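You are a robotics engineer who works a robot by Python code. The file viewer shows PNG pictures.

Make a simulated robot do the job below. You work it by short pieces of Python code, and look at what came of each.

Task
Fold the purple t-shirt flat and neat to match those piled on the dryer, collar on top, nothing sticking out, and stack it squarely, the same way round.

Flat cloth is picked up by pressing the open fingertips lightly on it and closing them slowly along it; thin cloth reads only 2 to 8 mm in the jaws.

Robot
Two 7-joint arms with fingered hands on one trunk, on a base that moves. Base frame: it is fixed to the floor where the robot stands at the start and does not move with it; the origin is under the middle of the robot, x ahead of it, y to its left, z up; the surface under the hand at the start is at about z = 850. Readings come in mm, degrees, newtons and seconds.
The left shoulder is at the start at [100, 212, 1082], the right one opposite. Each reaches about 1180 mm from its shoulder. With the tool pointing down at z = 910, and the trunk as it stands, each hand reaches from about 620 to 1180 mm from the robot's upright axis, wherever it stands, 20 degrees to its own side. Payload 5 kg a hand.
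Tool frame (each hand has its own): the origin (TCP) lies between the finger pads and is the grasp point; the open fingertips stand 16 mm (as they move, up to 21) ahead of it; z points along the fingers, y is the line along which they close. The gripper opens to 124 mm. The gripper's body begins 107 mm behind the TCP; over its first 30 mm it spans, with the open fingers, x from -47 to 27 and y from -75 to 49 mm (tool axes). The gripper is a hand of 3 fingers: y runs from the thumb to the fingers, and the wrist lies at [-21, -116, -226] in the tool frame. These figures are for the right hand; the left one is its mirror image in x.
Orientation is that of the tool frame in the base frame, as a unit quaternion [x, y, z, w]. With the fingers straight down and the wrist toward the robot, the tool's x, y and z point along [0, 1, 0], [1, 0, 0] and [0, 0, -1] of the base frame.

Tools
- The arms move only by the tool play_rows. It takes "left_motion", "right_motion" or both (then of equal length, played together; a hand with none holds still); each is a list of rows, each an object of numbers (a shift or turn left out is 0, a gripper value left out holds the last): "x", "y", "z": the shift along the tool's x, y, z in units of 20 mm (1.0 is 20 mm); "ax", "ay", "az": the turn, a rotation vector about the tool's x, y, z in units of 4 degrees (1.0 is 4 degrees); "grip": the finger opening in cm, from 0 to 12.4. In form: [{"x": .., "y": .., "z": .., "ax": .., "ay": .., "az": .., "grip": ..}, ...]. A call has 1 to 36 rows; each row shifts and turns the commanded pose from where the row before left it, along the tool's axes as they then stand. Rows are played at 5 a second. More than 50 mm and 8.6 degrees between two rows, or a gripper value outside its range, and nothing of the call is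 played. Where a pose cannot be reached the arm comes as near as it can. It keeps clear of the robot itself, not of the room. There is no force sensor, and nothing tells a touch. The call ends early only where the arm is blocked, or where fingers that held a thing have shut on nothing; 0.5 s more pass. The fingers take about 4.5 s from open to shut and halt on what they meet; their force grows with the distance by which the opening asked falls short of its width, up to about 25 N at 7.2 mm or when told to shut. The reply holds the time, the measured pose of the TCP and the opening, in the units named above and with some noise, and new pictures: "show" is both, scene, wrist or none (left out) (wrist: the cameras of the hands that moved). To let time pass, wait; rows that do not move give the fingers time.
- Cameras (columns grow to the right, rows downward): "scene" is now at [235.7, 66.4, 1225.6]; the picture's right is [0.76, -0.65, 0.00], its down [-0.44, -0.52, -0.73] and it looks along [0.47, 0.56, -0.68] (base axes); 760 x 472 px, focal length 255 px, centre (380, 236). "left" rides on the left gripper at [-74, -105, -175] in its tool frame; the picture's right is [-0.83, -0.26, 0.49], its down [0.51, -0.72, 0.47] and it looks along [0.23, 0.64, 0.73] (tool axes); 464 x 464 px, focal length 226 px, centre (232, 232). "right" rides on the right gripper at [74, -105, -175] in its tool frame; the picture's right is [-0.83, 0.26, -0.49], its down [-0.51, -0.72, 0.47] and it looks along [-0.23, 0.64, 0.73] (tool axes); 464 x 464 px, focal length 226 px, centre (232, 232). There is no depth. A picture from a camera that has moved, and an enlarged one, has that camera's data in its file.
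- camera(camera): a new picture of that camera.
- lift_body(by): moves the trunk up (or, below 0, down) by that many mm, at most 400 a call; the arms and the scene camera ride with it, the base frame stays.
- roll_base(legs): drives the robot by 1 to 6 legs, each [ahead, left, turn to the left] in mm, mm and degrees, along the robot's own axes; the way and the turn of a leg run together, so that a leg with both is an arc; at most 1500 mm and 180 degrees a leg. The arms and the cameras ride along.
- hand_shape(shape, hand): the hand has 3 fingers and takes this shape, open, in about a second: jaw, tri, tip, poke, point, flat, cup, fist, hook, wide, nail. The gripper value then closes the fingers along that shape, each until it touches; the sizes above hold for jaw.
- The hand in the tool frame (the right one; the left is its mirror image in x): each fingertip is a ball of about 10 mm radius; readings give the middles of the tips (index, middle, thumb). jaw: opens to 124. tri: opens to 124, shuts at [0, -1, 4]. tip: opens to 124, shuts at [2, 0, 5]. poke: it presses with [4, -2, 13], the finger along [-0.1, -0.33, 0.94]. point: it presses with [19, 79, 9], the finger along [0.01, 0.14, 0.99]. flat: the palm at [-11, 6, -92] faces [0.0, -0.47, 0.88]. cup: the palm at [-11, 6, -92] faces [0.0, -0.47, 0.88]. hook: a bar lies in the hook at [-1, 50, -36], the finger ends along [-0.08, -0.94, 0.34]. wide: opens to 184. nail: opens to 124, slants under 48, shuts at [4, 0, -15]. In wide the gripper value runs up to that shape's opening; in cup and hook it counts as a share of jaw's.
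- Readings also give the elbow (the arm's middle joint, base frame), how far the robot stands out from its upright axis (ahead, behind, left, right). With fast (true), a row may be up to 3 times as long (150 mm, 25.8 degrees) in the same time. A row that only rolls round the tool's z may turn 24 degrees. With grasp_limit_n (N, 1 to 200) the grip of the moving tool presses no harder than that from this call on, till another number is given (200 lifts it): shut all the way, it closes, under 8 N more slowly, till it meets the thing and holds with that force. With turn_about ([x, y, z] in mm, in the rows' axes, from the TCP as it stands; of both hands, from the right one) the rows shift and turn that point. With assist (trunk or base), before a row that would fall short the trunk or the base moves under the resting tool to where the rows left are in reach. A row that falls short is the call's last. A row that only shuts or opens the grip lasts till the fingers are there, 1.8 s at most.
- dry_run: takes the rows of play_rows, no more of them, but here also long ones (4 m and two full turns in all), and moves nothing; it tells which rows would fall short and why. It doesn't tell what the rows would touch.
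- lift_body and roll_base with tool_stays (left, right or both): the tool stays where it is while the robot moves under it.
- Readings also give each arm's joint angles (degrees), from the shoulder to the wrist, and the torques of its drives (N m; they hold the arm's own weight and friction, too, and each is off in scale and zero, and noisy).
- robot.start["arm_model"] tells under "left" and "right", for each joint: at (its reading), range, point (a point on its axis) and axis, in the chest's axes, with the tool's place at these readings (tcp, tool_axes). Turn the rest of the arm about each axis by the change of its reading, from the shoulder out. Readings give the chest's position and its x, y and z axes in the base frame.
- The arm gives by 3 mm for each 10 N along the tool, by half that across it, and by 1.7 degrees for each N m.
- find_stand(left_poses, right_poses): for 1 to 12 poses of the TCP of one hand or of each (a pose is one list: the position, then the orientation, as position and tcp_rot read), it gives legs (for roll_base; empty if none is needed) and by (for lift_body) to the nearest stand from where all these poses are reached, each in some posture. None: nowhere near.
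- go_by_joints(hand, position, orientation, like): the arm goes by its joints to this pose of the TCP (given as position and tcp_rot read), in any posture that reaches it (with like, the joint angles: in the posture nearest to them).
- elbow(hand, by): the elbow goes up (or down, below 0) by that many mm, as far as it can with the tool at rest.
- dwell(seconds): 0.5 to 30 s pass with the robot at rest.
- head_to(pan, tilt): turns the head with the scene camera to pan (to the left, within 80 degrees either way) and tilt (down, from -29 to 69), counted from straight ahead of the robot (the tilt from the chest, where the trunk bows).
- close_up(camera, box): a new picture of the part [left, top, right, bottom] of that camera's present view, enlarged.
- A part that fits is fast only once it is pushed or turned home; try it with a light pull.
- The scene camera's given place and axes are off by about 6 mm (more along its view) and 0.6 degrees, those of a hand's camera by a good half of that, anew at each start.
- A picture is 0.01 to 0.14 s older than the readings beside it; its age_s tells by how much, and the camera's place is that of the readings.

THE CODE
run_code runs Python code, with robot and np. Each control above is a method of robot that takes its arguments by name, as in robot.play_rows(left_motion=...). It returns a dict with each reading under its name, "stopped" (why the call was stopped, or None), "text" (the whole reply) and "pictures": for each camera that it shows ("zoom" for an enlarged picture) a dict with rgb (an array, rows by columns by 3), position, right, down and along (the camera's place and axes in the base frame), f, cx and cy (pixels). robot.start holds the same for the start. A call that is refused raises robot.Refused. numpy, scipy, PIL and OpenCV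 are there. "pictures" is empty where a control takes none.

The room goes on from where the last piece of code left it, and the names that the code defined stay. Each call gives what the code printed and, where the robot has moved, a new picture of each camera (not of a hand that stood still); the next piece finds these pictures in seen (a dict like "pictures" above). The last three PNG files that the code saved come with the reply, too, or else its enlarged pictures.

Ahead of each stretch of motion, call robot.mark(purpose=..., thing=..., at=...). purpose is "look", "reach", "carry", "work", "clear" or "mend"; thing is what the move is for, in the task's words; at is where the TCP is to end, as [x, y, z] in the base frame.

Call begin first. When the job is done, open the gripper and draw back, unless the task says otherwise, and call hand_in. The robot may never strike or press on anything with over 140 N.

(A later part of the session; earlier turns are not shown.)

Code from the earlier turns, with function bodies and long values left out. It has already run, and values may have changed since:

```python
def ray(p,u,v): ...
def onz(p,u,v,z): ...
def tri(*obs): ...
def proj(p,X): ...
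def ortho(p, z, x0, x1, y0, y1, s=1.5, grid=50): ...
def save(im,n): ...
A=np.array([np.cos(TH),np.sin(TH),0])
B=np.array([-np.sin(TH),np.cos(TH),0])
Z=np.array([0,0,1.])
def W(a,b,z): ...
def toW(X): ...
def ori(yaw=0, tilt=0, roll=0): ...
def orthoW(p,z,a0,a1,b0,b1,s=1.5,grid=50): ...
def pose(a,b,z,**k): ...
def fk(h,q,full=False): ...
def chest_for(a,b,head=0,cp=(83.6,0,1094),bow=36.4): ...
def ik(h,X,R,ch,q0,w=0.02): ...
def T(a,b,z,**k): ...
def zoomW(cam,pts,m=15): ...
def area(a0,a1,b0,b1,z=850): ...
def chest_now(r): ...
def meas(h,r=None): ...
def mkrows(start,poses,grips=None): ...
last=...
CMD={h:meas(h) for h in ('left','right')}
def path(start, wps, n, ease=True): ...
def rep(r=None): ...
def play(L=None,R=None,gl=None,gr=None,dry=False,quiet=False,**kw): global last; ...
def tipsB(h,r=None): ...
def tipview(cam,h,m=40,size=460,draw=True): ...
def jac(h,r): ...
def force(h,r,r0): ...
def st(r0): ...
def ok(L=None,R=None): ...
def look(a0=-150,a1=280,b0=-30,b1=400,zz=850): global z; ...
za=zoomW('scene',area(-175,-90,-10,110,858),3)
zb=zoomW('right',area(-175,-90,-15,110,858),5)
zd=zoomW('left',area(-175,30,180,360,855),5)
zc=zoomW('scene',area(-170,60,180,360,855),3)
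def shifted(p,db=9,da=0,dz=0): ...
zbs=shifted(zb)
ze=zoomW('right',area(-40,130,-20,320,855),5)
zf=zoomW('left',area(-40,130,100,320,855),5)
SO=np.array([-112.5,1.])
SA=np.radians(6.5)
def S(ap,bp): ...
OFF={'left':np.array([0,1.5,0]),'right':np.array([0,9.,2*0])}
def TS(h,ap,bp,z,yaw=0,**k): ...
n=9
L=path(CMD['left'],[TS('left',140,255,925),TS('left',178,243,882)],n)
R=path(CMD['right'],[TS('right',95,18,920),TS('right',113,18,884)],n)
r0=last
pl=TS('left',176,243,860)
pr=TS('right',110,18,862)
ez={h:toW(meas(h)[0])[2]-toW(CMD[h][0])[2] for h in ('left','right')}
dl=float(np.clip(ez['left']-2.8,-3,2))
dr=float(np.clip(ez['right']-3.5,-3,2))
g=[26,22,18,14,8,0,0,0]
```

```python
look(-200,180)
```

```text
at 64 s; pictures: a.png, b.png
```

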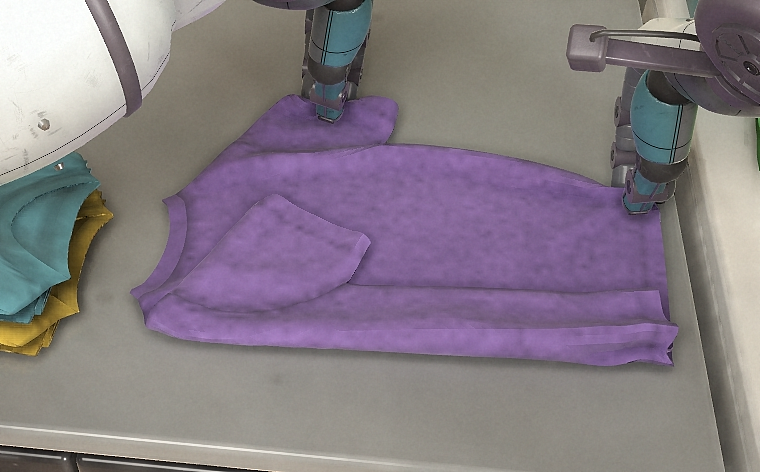

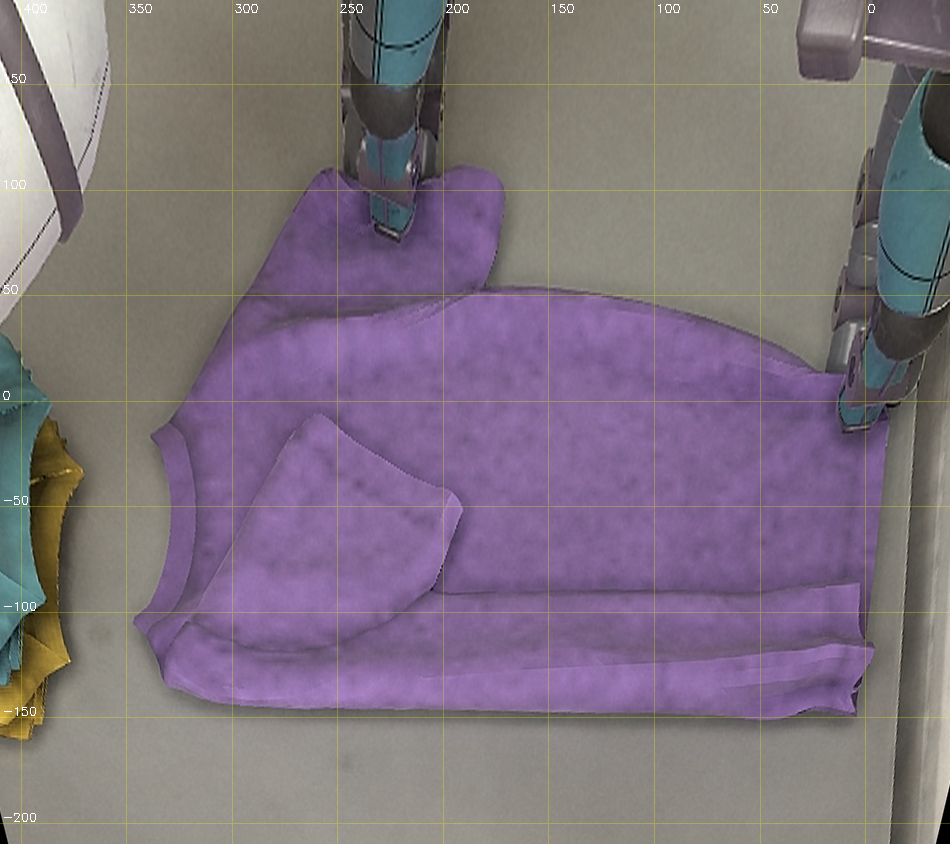

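```python
SO=np.array([-98.,-3.]);SA=np.radians(6.3)
robot.mark(purpose='work',thing='purple t-shirt, fold the second side in',at=[float(v) for v in TS('left',-22,247,882)[0]])
n=18
L=path(CMD['left'],[TS('left',155,247,892,tilt=0),TS('left',120,247,930,tilt=4),TS('left',72,247,945,tilt=12),TS('left',15,247,925,tilt=22),TS('left',-20,247,886,tilt=30)],n)
R=path(CMD['right'],[TS('right',97,22,875,tilt=0),TS('right',89,22,888,tilt=5),TS('right',75,22,894,tilt=12),TS('right',58,22,889,tilt=22),TS('right',48,22,879,tilt=30)],n)
if ok(L,R):
    play(L,R);look(-200,130)
```

```text
t 68.2 stopped None
left W [-91.3 243.3 885.2] err [-0.5  0.1 -0.8] roterr [-0.2 -0.2  0.1] gap 2.5 tips [[-7.9, 12.1, 5.5], [15.4, 8.0, 3.0], [0.2, -5.6, 2.3]] 
   q [77.0, 42.5, -70.0, 129.3, -4.3, -78.0, 73.4] tq [26.25, 7.43, 14.75, 8.52, -1.61, 0.74, 0.23]
right W [-48.    3.9 879.6] err [-0.1 -0.7  0.6] roterr [-0.1  0.2  0. ] gap 6.0 tips [[8.3, 11.8, 3.3], [-15.8, 6.9, 2.6], [1.6, -4.9, 0.6]] 
   q [62.1, 49.5, -49.1, 126.2, -3.4, -73.5, 68.5] tq [30.96, 9.47, 15.12, 12.13, -0.71, 0.72, 0.39]
at 68 s; pictures: scene, right, left, a.png, b.png
```

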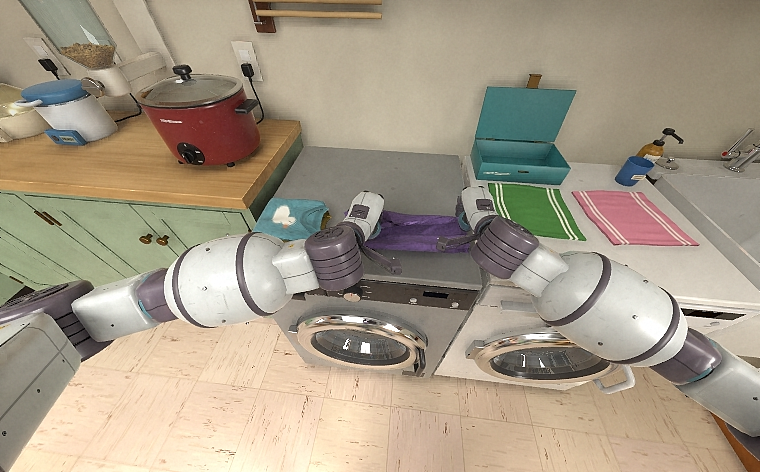

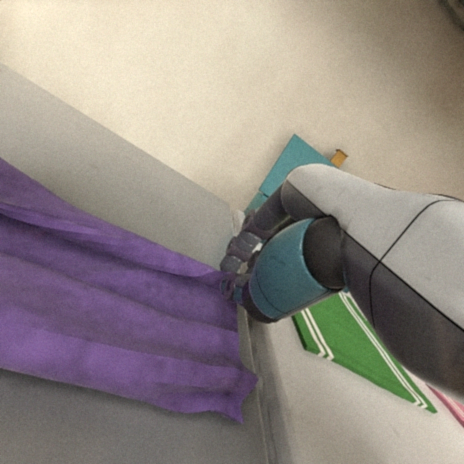

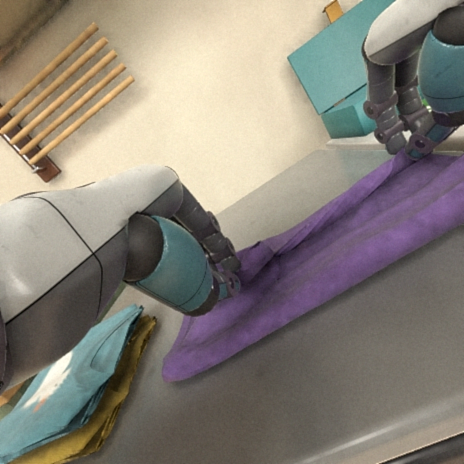

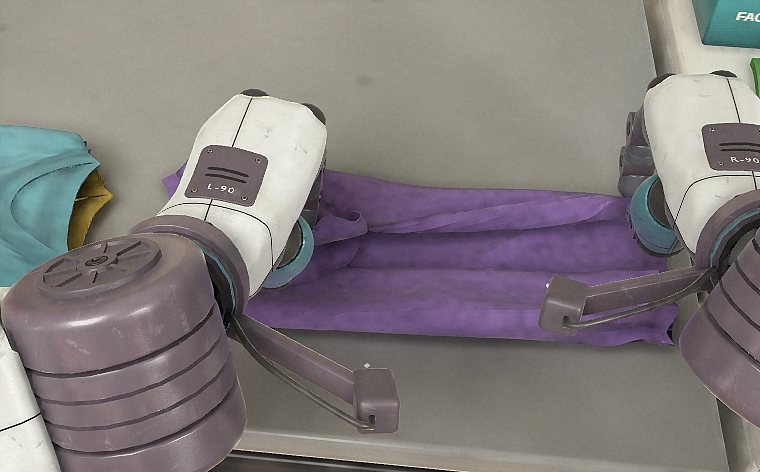

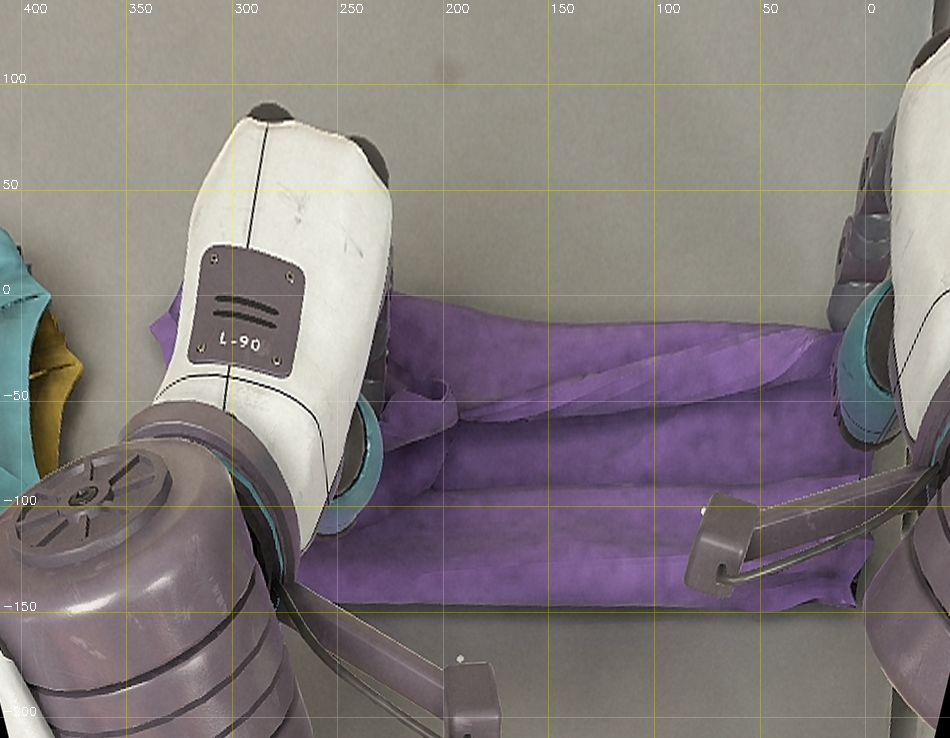

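```python
L=path(CMD['left'],[TS('left',-16,247,880,tilt=30)],2);R=path(CMD['right'],[TS('right',48,22,873,tilt=30)],2)
play(L,R,quiet=True)
robot.mark(purpose='clear',thing='purple t-shirt',at=[float(v) for v in TS('left',-60,300,950)[0]])
L=[CMD['left']]*2+path(CMD['left'],[TS('left',-24,250,908,tilt=24),TS('left',-55,300,950,tilt=0)],8)
R=[CMD['right']]*2+path(CMD['right'],[TS('right',38,22,903,tilt=24),TS('right',-20,10,950,tilt=0)],8)
g=[14,22]+[26]*8
if ok(L,R):
    play(L,R,g,g);look(-190,60)
```

```text
t 72.7 stopped None
left W [-120.4  300.8  949.2] err [-0.6  1.  -0.8] roterr [-0.1 -0.2  0.5] gap 25.2 tips [[-7.5, 23.2, 5.2], [14.7, 22.3, 5.2], [1.2, -23.1, 4.0]] 
   q [89.0, 45.1, -59.0, 126.8, 43.7, -91.9, 60.9] tq [30.5, 6.83, 15.97, 3.1, -1.02, 0.78, 0.2]
right W [-1.173e+02 -9.000e-01  9.509e+02] err [-0.5 -1.   0.9] roterr [-0.1 -0.2 -0. ] gap 23.8 tips [[7.5, 22.7, 5.1], [-15.6, 22.6, 5.1], [-0.2, -23.7, 4.3]] 
   q [76.1, 48.8, -42.1, 127.8, 39.4, -98.9, 59.0] tq [35.94, 9.49, 14.43, 8.92, -0.25, 0.8, 0.34]
at 73 s; pictures: scene, right, left, a.png, b.png
```

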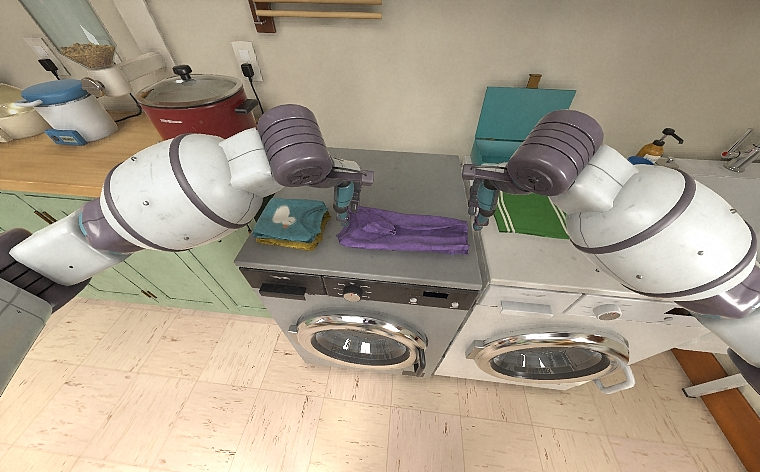

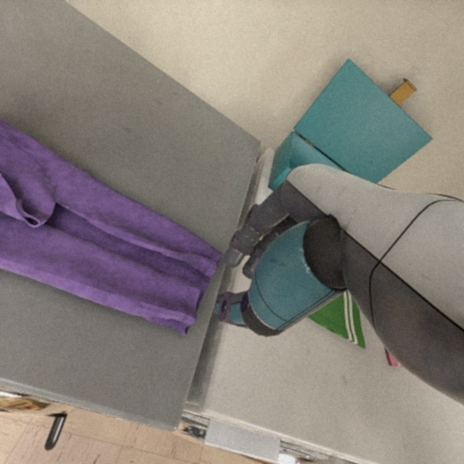

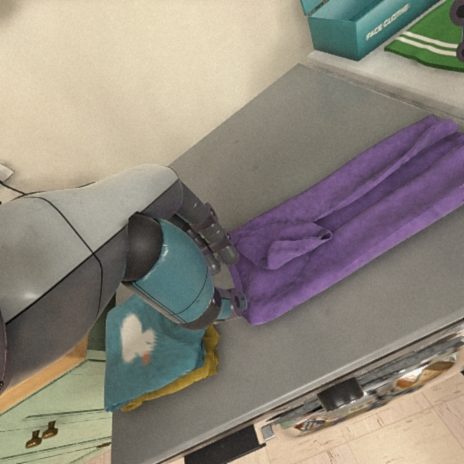

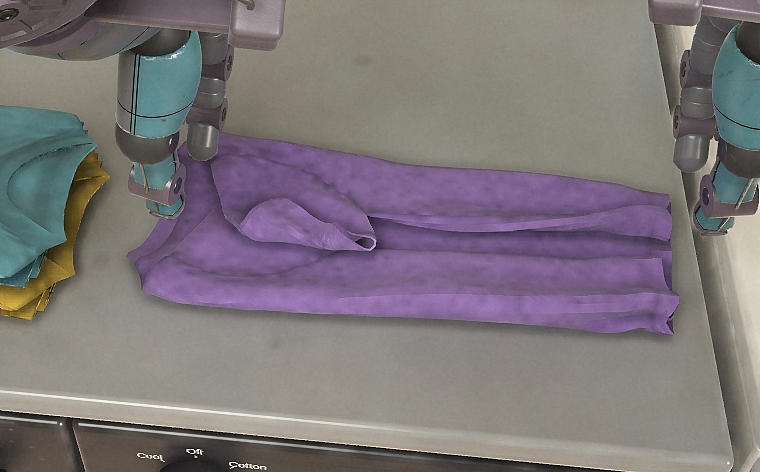

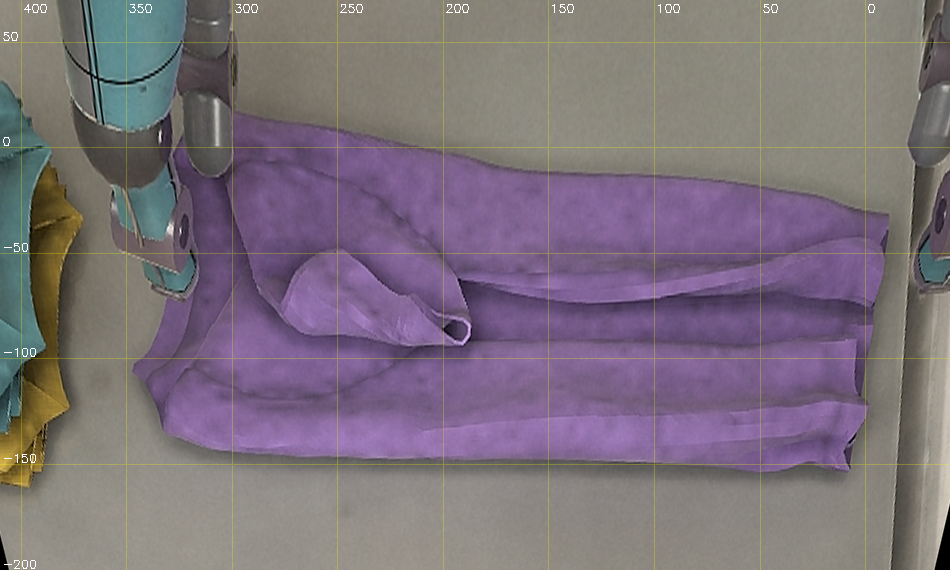

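```python
za=zoomW('scene',area(-130,0,170,310,860),3);save(za['rgb'],'a.png')
zb=zoomW('scene',area(-160,-20,-15,120,860),3);save(zb['rgb'],'b.png')
zl_=zoomW('left',area(-130,0,170,310,860),5);zr_=zoomW('right',area(-160,-20,-15,120,860),5);zr2=zoomW('right',area(-130,0,150,260,860),5)
save(np.hstack([zl_['rgb'],zr2['rgb'],zr_['rgb']]),'c.png')
```

```text
at 73 s; pictures: a.png, b.png, c.png
```

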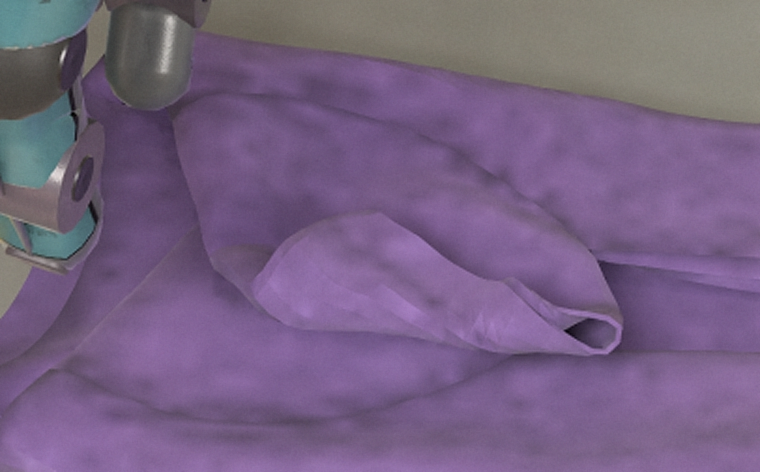

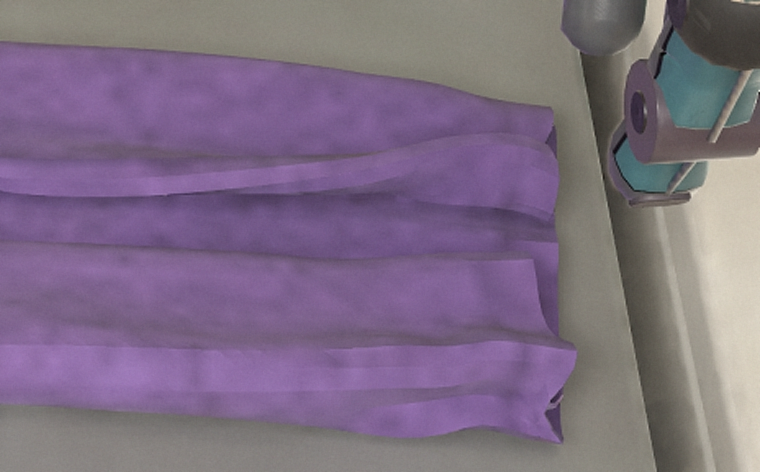

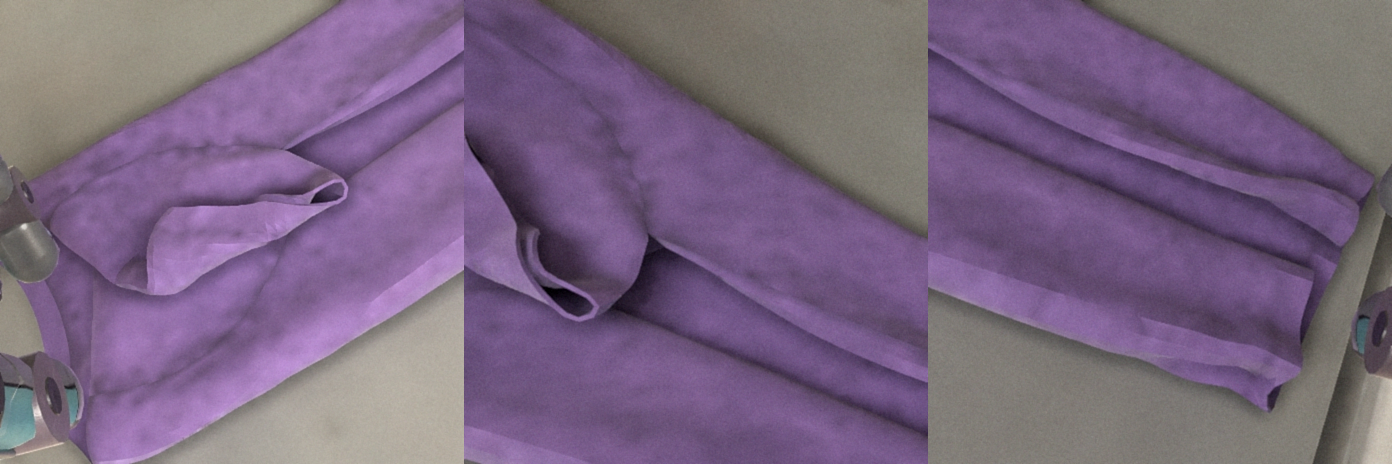

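```python
zr2s=shifted(zr2);zrs=shifted(zr_)
def T3(nm,*o):
    X,e=tri(*o);print(nm,toW(X).round(1),e)
T3('cuff tip L',(za,379,211),(zl_,168,208))
T3('cuff bot L',(za,621,332),(zl_,347,187))
T3('cuff bot R',(za,621,332),(zr2s,596-464,308))
T3('cuff bot LR',(zl_,347,187),(zr2s,596-464,308))
T3('pit2 L',(za,596,250),(zl_,286,149))
T3('pit2 R',(za,596,250),(zr2s,648-464,236))
T3('pit2 LR',(zl_,286,149),(zr2s,648-464,236))
T3('cuff kink R',(za,513,279),(zr2s,526-464,224))
T3('cuff kink L',(za,513,279),(zl_,266,195))
T3('curl base L',(za,254,298),(zl_,146,290))
T3('far fold hem',(zb,552,108),(zrs,1372-928,178))
T3('far ridge hem',(zb,549,145),(zrs,1357-928,206))
T3('far low hem',(zb,552,218),(zrs,1342-928,245))
T3('flap c',(zb,532,260),(zrs,1312-928,272))
T3('ridge2',(zb,576,349),(zrs,1300-928,370))
T3('ridge1',(zb,562,442),(zrs,1270-928,411))
```

```text
cuff tip L [-50.2 248.2 852.4] [0.7, 0.7]
cuff bot L [-97.9 187.6 863.3] [0.3, 0.3]
cuff bot R [-103.3  189.9  871.8] [2.7, 2.7]
cuff bot LR [-104.2  190.   876.9] [0.7, 0.7]
pit2 L [-62.3 193.2 854.3] [0.7, 0.7]
pit2 R [-71.2 195.6 865.7] [2.6, 2.6]
pit2 LR [-72.1 195.5 870.8] [0.3, 0.3]
cuff kink R [-90.6 215.6 876.5] [3.9, 3.9]
cuff kink L [-78.4 213.  859.7] [0.7, 0.7]
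curl base L [-75.4 277.3 846.4] [0.8, 0.8]
far fold hem [-27.6 -12.4 846. ] [0.5, 0.5]
far ridge hem [-53.5  -4.1 856.6] [0.6, 0.6]
far low hem [-70.2  -5.2 845. ] [0.3, 0.3]
flap c [-91.8   6.6 851. ] [1.5, 1.5]
ridge2 [-140.2    8.   871.3] [0.5, 0.5]
ridge1 [-153.     8.6  849.9] [0.7, 0.7]
at 73 s; pictures: none, as the robot has not moved
```

```python
def TW(h,a,b,z,**k): return T(a-OFF[h][0],b-OFF[h][1],z,**k)
robot.mark(purpose='work',thing='purple t-shirt, press the side folds flat',at=[float(v) for v in TW('right',-86,178,866)[0]])
n=12
L=path(CMD['left'],[TW('left',-72,303,905,yaw=-3,roll=-14,tilt=1)],n)
R=path(CMD['right'],[TW('right',-92,120,930,yaw=-3,roll=10),TW('right',-86.5,178,905,yaw=-3,roll=14,tilt=1)],n)
L2=path(L[-1],[TW('left',-72,303,864,yaw=-3,roll=-14,tilt=1)],6);R2=path(R[-1],[TW('right',-86.5,178,867,yaw=-3,roll=14,tilt=1)],6)
if ok(L+L2,R+R2):
    play(L,R,115,99);r0=last
    save(np.hstack([tipview('scene','left',22),tipview('scene','right',22)]),'c.png');look(-190,60)
```

```text
t 75.5 stopped None
left W [-72.1 302.3 903.9] err [-0.1  0.8 -1.1] roterr [ 0.2 -0.3  0.4] gap 115.8 tips [[-9.3, 67.1, 5.2], [15.8, 66.9, 4.3], [0.3, -68.4, 3.5]] 
   q [81.1, 47.5, -55.1, 119.7, 44.2, -74.6, 63.0] tq [29.85, 10.25, 16.34, 5.28, -0.76, 1.34, 0.09]
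right W [-86.8 168.2 904.9] err [-0.3 -0.8 -0.1] roterr [-0.1 -0.  -0.1] gap 98.8 tips [[8.8, 59.6, 6.4], [-16.3, 59.2, 5.9], [-0.2, -59.7, 2.4]] 
   q [73.6, 33.6, -47.2, 121.4, 31.4, -90.0, 65.9] tq [39.84, 2.78, 15.08, 11.57, -0.01, 1.05, 0.28]
at 76 s; pictures: scene, right, left, c.png, a.png, b.png
```

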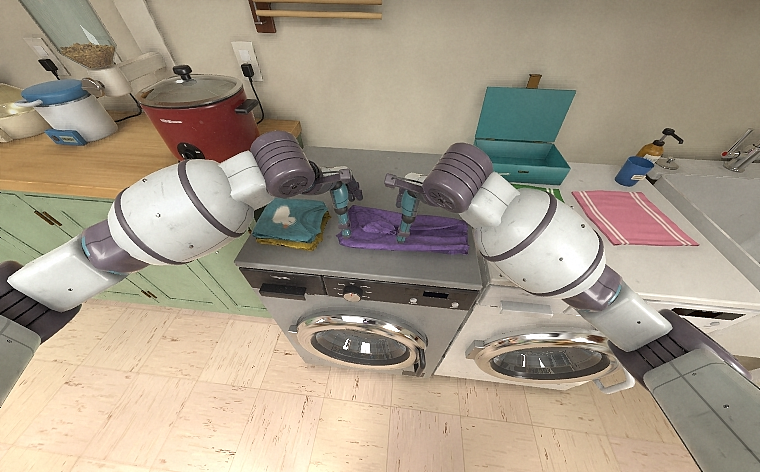

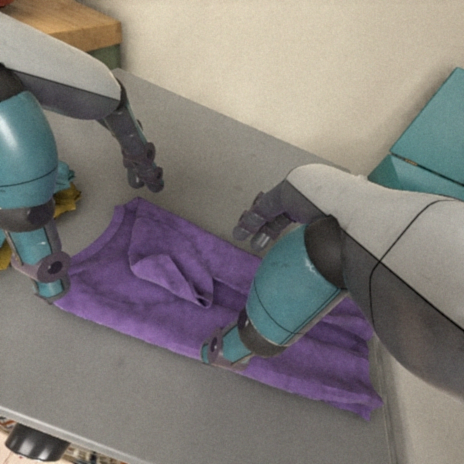

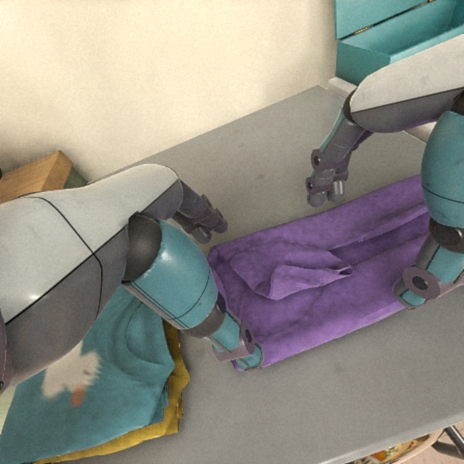

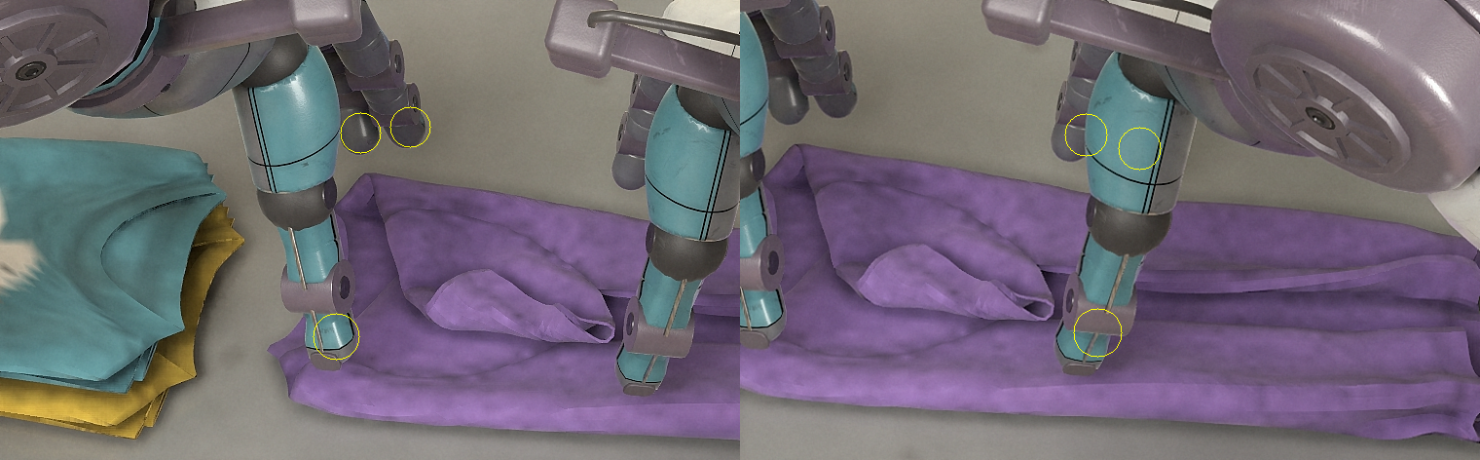

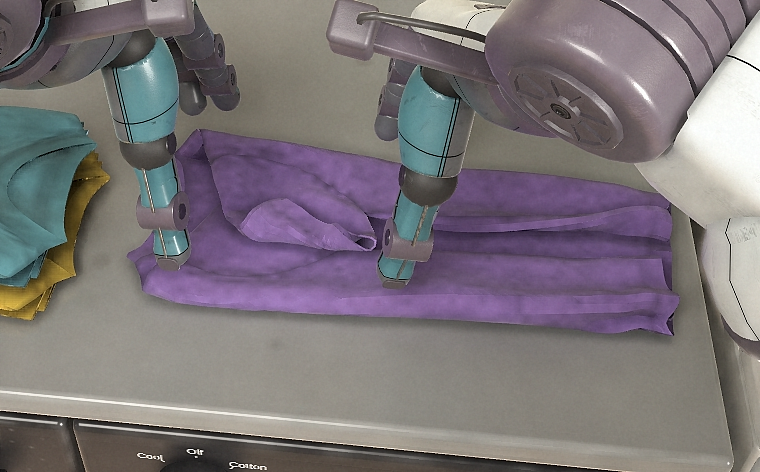

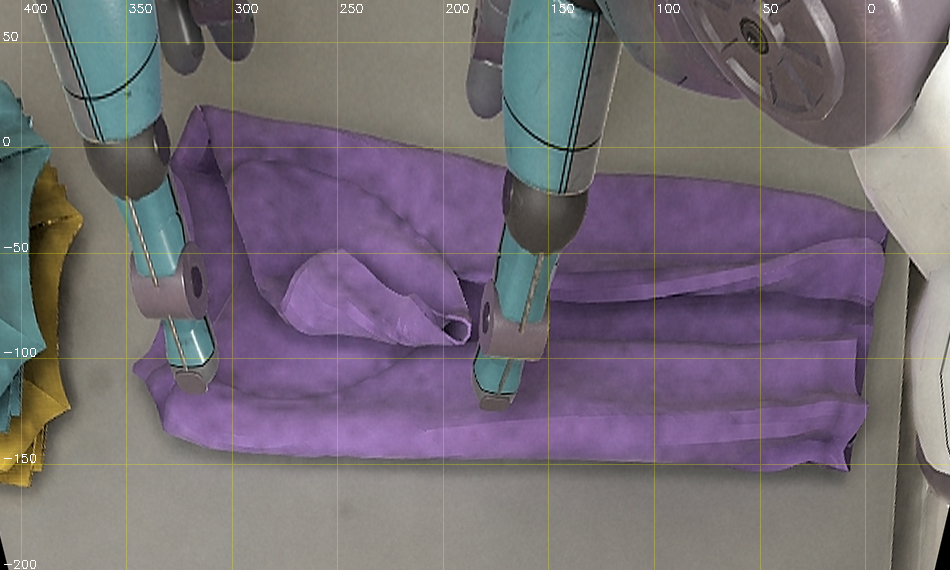

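```python
OFF['right']=np.array([-4,8.5,0])
L2=path(CMD['left'],[TW('left',-69,295,864,yaw=-3,roll=-14,tilt=1)],7);R2=path(CMD['right'],[TW('right',-83,176,867,yaw=-3,roll=14,tilt=1)],7)
play(L2,R2,108,91,quiet=True);st(r0);look(-190,60)
```

```text
left z 867.2 err [0.1 0.5 3.2] F [ 3.  -0.5  5.3] gap 104.2 tz [6.5, 5.2, 4.7] | right z 869.5 err [-0.5 -1.   2.5] F [-0.4 -0.9  6.2] gap 89.5 tz [5.1, 4.7, 3.5]
at 78 s; pictures: scene, right, left, a.png, b.png
```

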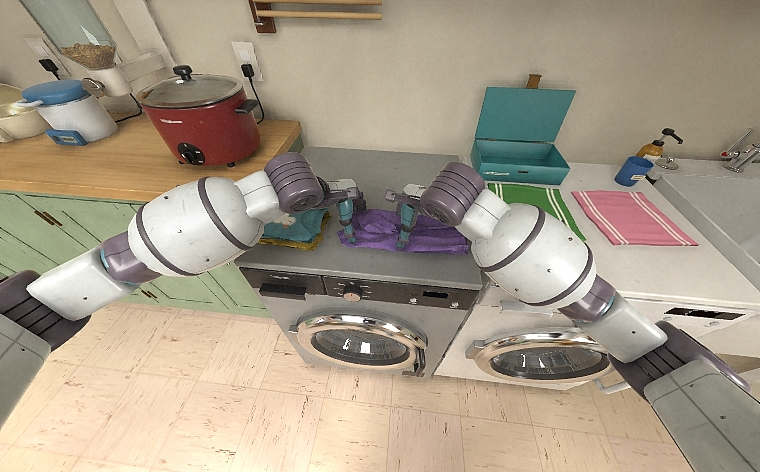

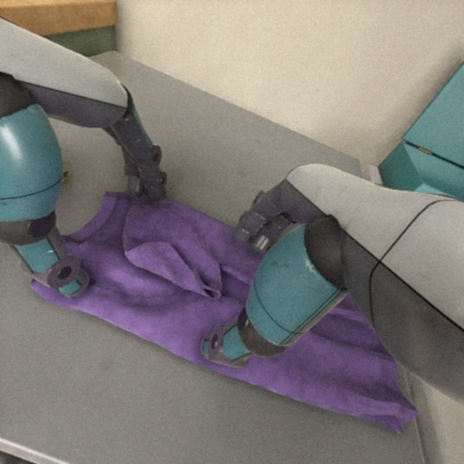

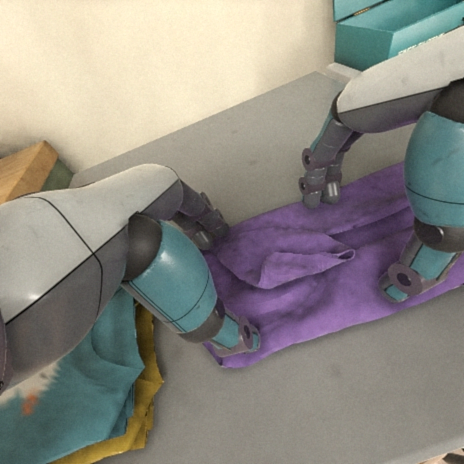

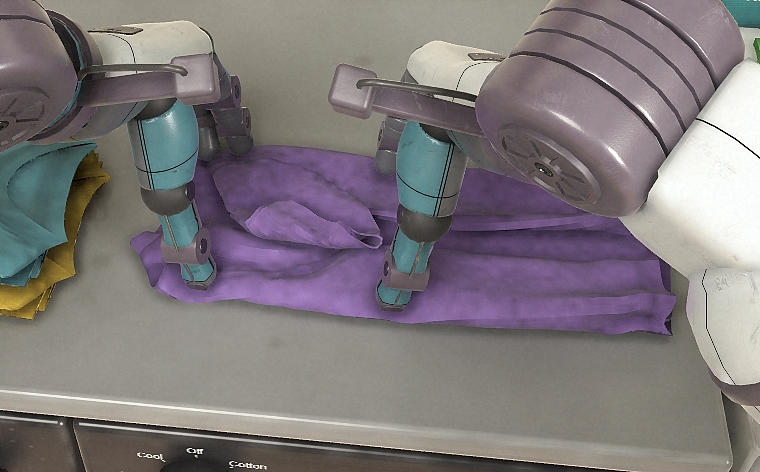

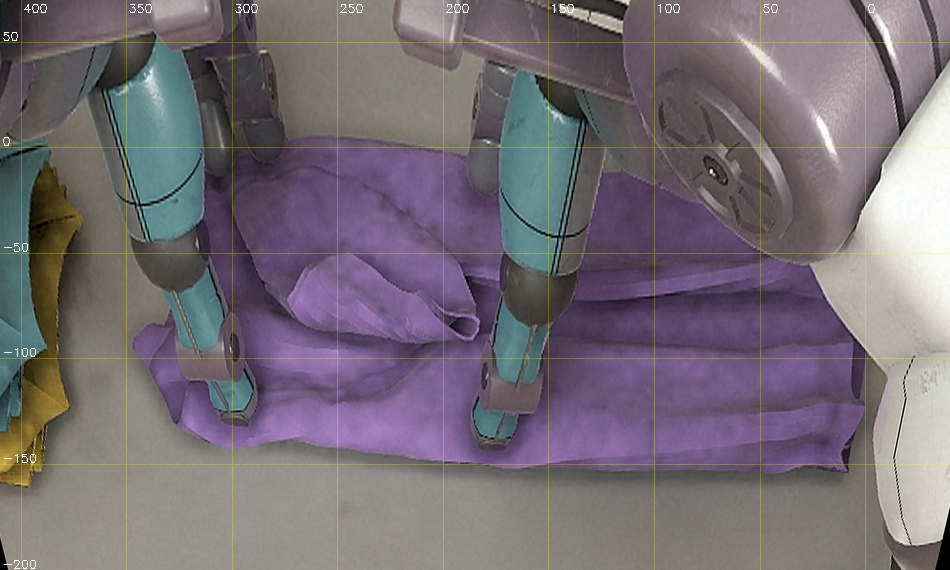

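```python
play([TW('left',-71,295,865,yaw=-3,roll=-14,tilt=1)]*4,[TW('right',-83,176,868,yaw=-3,roll=14,tilt=1)]*4,[112,116,121,121],[95,99,102,102],quiet=True);st(r0);look(-190,60)
```

```text
left z 866.8 err [-0.3  0.8  1.8] F [1.2 0.1 3.7] gap 114.5 tz [2.4, 5.5, 2.5] | right z 869.8 err [-0.8 -1.   1.8] F [ 0.8 -0.4  2.2] gap 101.5 tz [4.7, 4.6, 3.4]
at 85 s; pictures: scene, right, left, a.png, b.png
```

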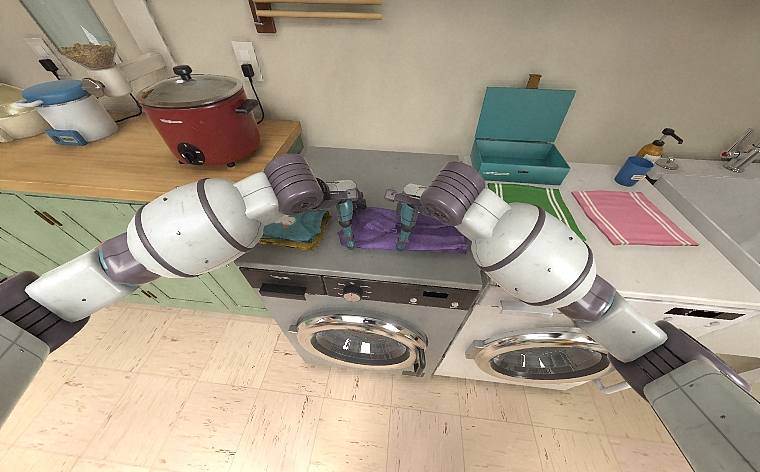

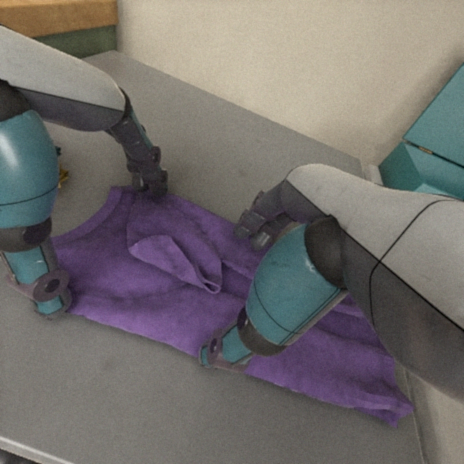

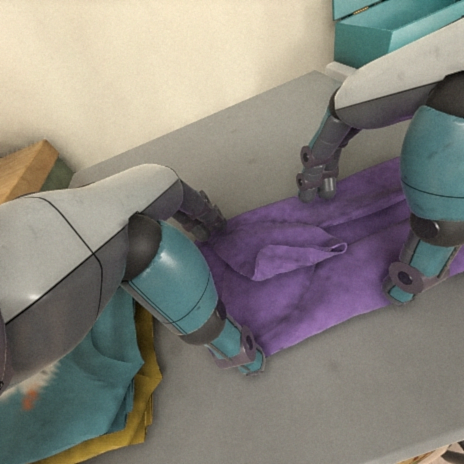

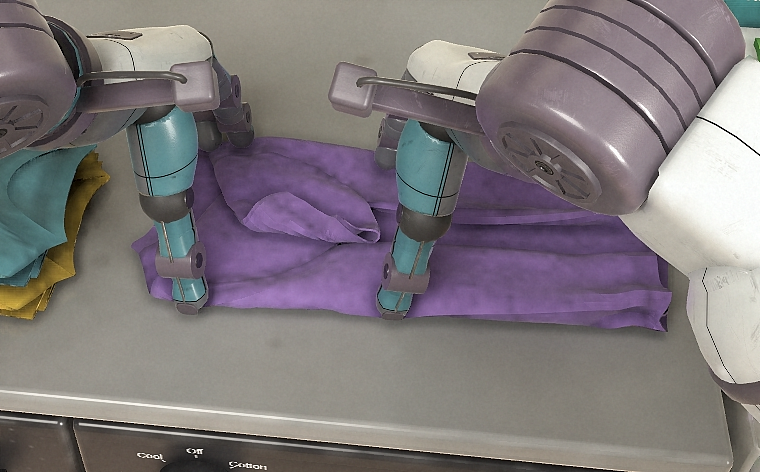

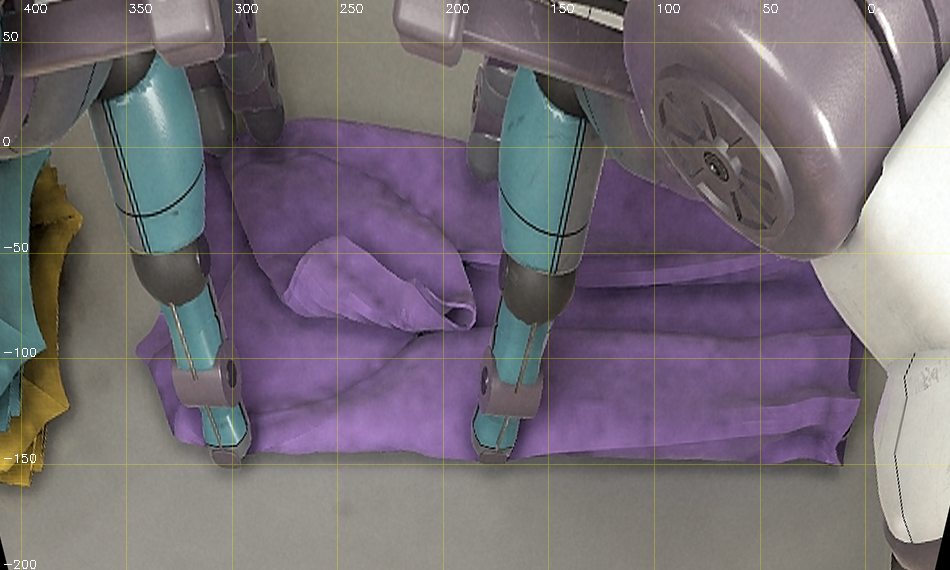

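```python
robot.mark(purpose='work',thing='purple t-shirt, smooth the side folds toward the hem',at=[float(v) for v in TW('right',-86,20,868)[0]])
n=6
L=[TW('left',-71,295,861.5,yaw=-3,roll=-14,tilt=1)]*(n+1)
R=[CMD['right']]+path(CMD['right'],[TW('right',-82,115,868.5,yaw=-3,roll=14,tilt=1)],n)
play(L,R,None,[None]*2+[98]*(n-1),quiet=True);st(r0);look(-190,60)
```

```text
left z 865.3 err [-0.2  0.6  3.8] F [ 2.  -1.3  7.5] gap 113.8 tz [2.4, 4.7, 2.5] | right z 870.5 err [-1.  0.  2.] F [1.7 4.1 2.9] gap 83.8 tz [4.6, 5.2, 4.3]
at 88 s; pictures: scene, right, a.png, b.png
```

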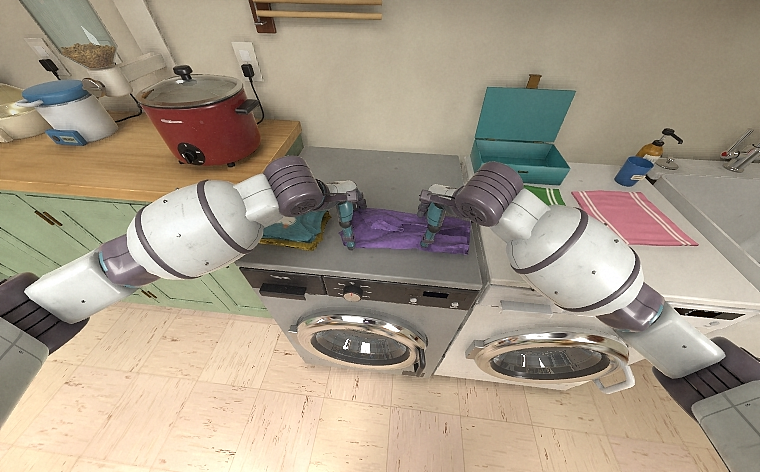

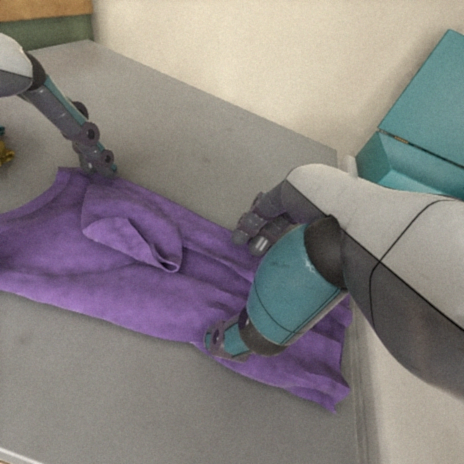

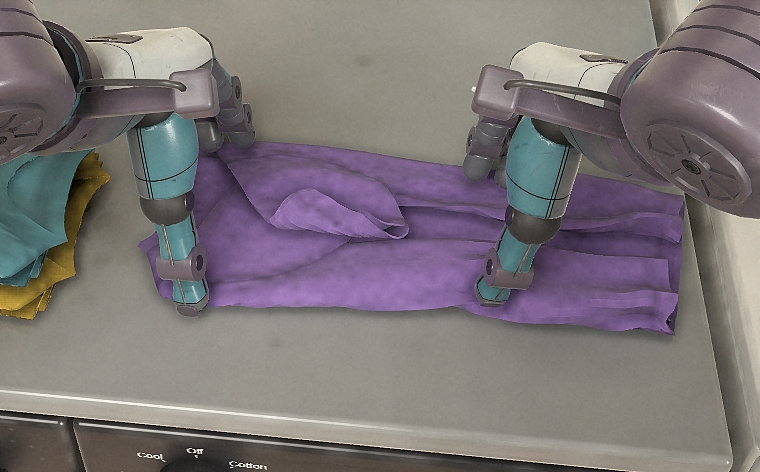

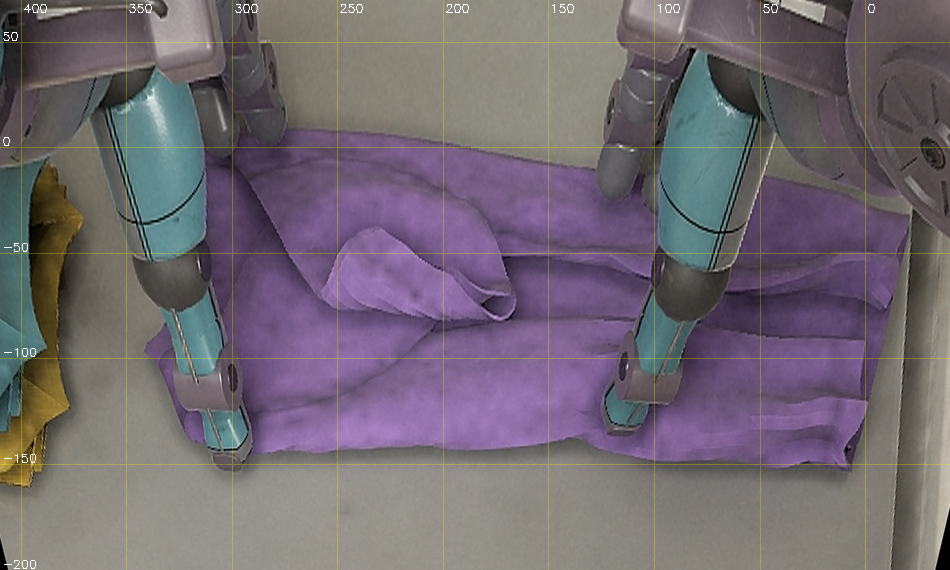

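```python
R=path(CMD['right'],[TW('right',-82,127,869,yaw=-3,roll=14,tilt=1)],3)+path(TW('right',-82,127,869,yaw=-3,roll=14,tilt=1),[TW('right',-82,124,893,yaw=-3,roll=10),TW('right',-85,65,900,yaw=-3,roll=0,tilt=0)],7)
play(None,R,None,[102]*3+[102]*7);look(-190,60)
```

```text
t 92.4 stopped None
left W [-71.  294.2 865.6] err [0.  0.7 4.1] roterr [-1.1 -0.1  0.7] gap 114.2 tips [[-8.7, 69.6, 2.4], [15.1, 69.9, 5.3], [0.3, -70.8, 2.5]] 
   q [78.3, 46.8, -57.0, 118.8, 39.0, -71.2, 63.9] tq [24.58, 11.09, 11.44, 3.53, 0.17, -0.24, 0.06]
right W [-81.9  56.1 900.9] err [-0.9 -0.4  0.9] roterr [0.2 0.  0. ] gap 102.0 tips [[8.6, 61.3, 4.8], [-15.2, 60.5, 5.4], [-0.7, -62.2, 3.2]] 
   q [76.1, 41.8, -47.8, 121.1, 33.5, -94.8, 57.1] tq [36.9, 7.12, 16.03, 10.83, -0.01, 0.83, 0.45]
at 93 s; pictures: scene, right, a.png, b.png
```

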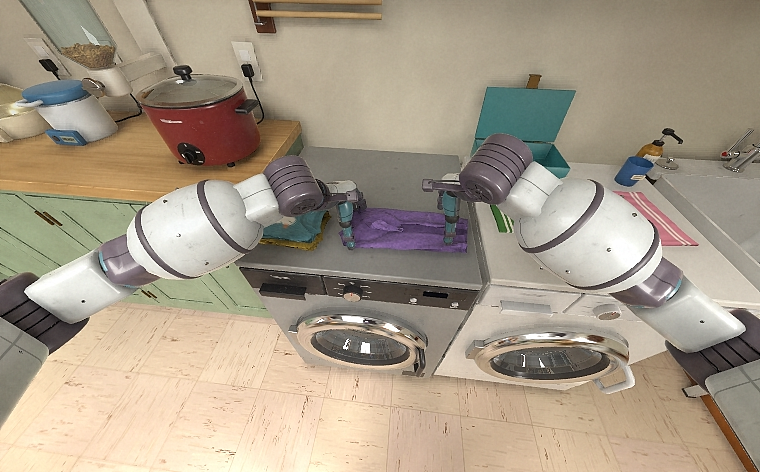

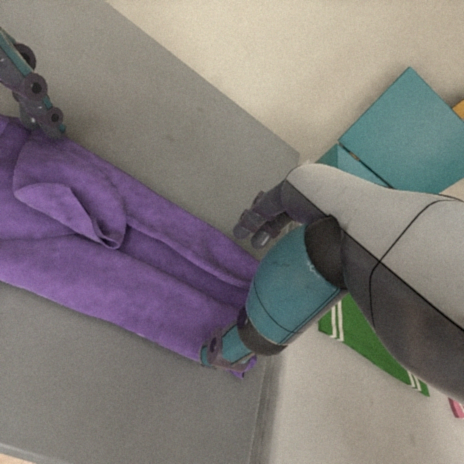

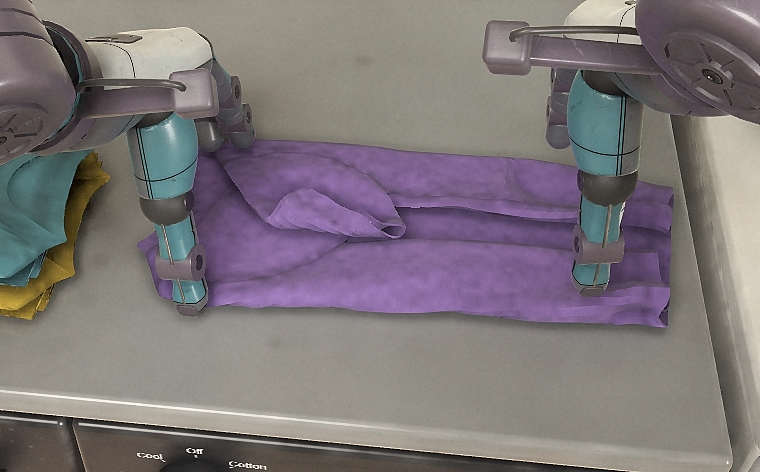

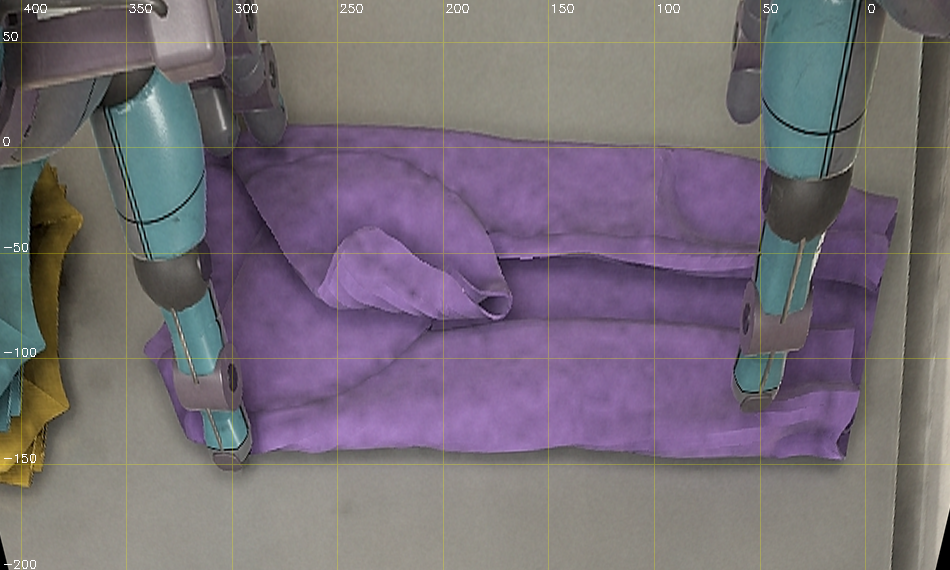

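```python
robot.mark(purpose='work',thing='purple t-shirt, pat the hem end flat',at=[float(v) for v in TW('right',-80,28,864)[0]])
R=path(CMD['right'],[TW('right',-80,30,893,yaw=-4,tilt=-1)],4)+path(TW('right',-80,30,893,yaw=-4,tilt=-1),[TW('right',-80,28,863,yaw=-4,tilt=-1)],6)
L=path(CMD['left'],[TW('left',-71,297,890,yaw=-3,roll=-12),TW('left',-69,275,915,yaw=-3,roll=-8)],10)
play(L,R,None,88,quiet=True);st(r0);look(-190,60)
```

```text
left z 915.0 err [0.1 0.3 0. ] F [-0.1  1.4 -1.4] gap 114.0 tz [2.4, 4.8, 2.5] | right z 867.4 err [-0.  -0.1  4.4] F [-0.5  4.5 10.4] gap 88.0 tz [5.2, 5.5, 4.2]
at 97 s; pictures: scene, right, left, a.png, b.png
```

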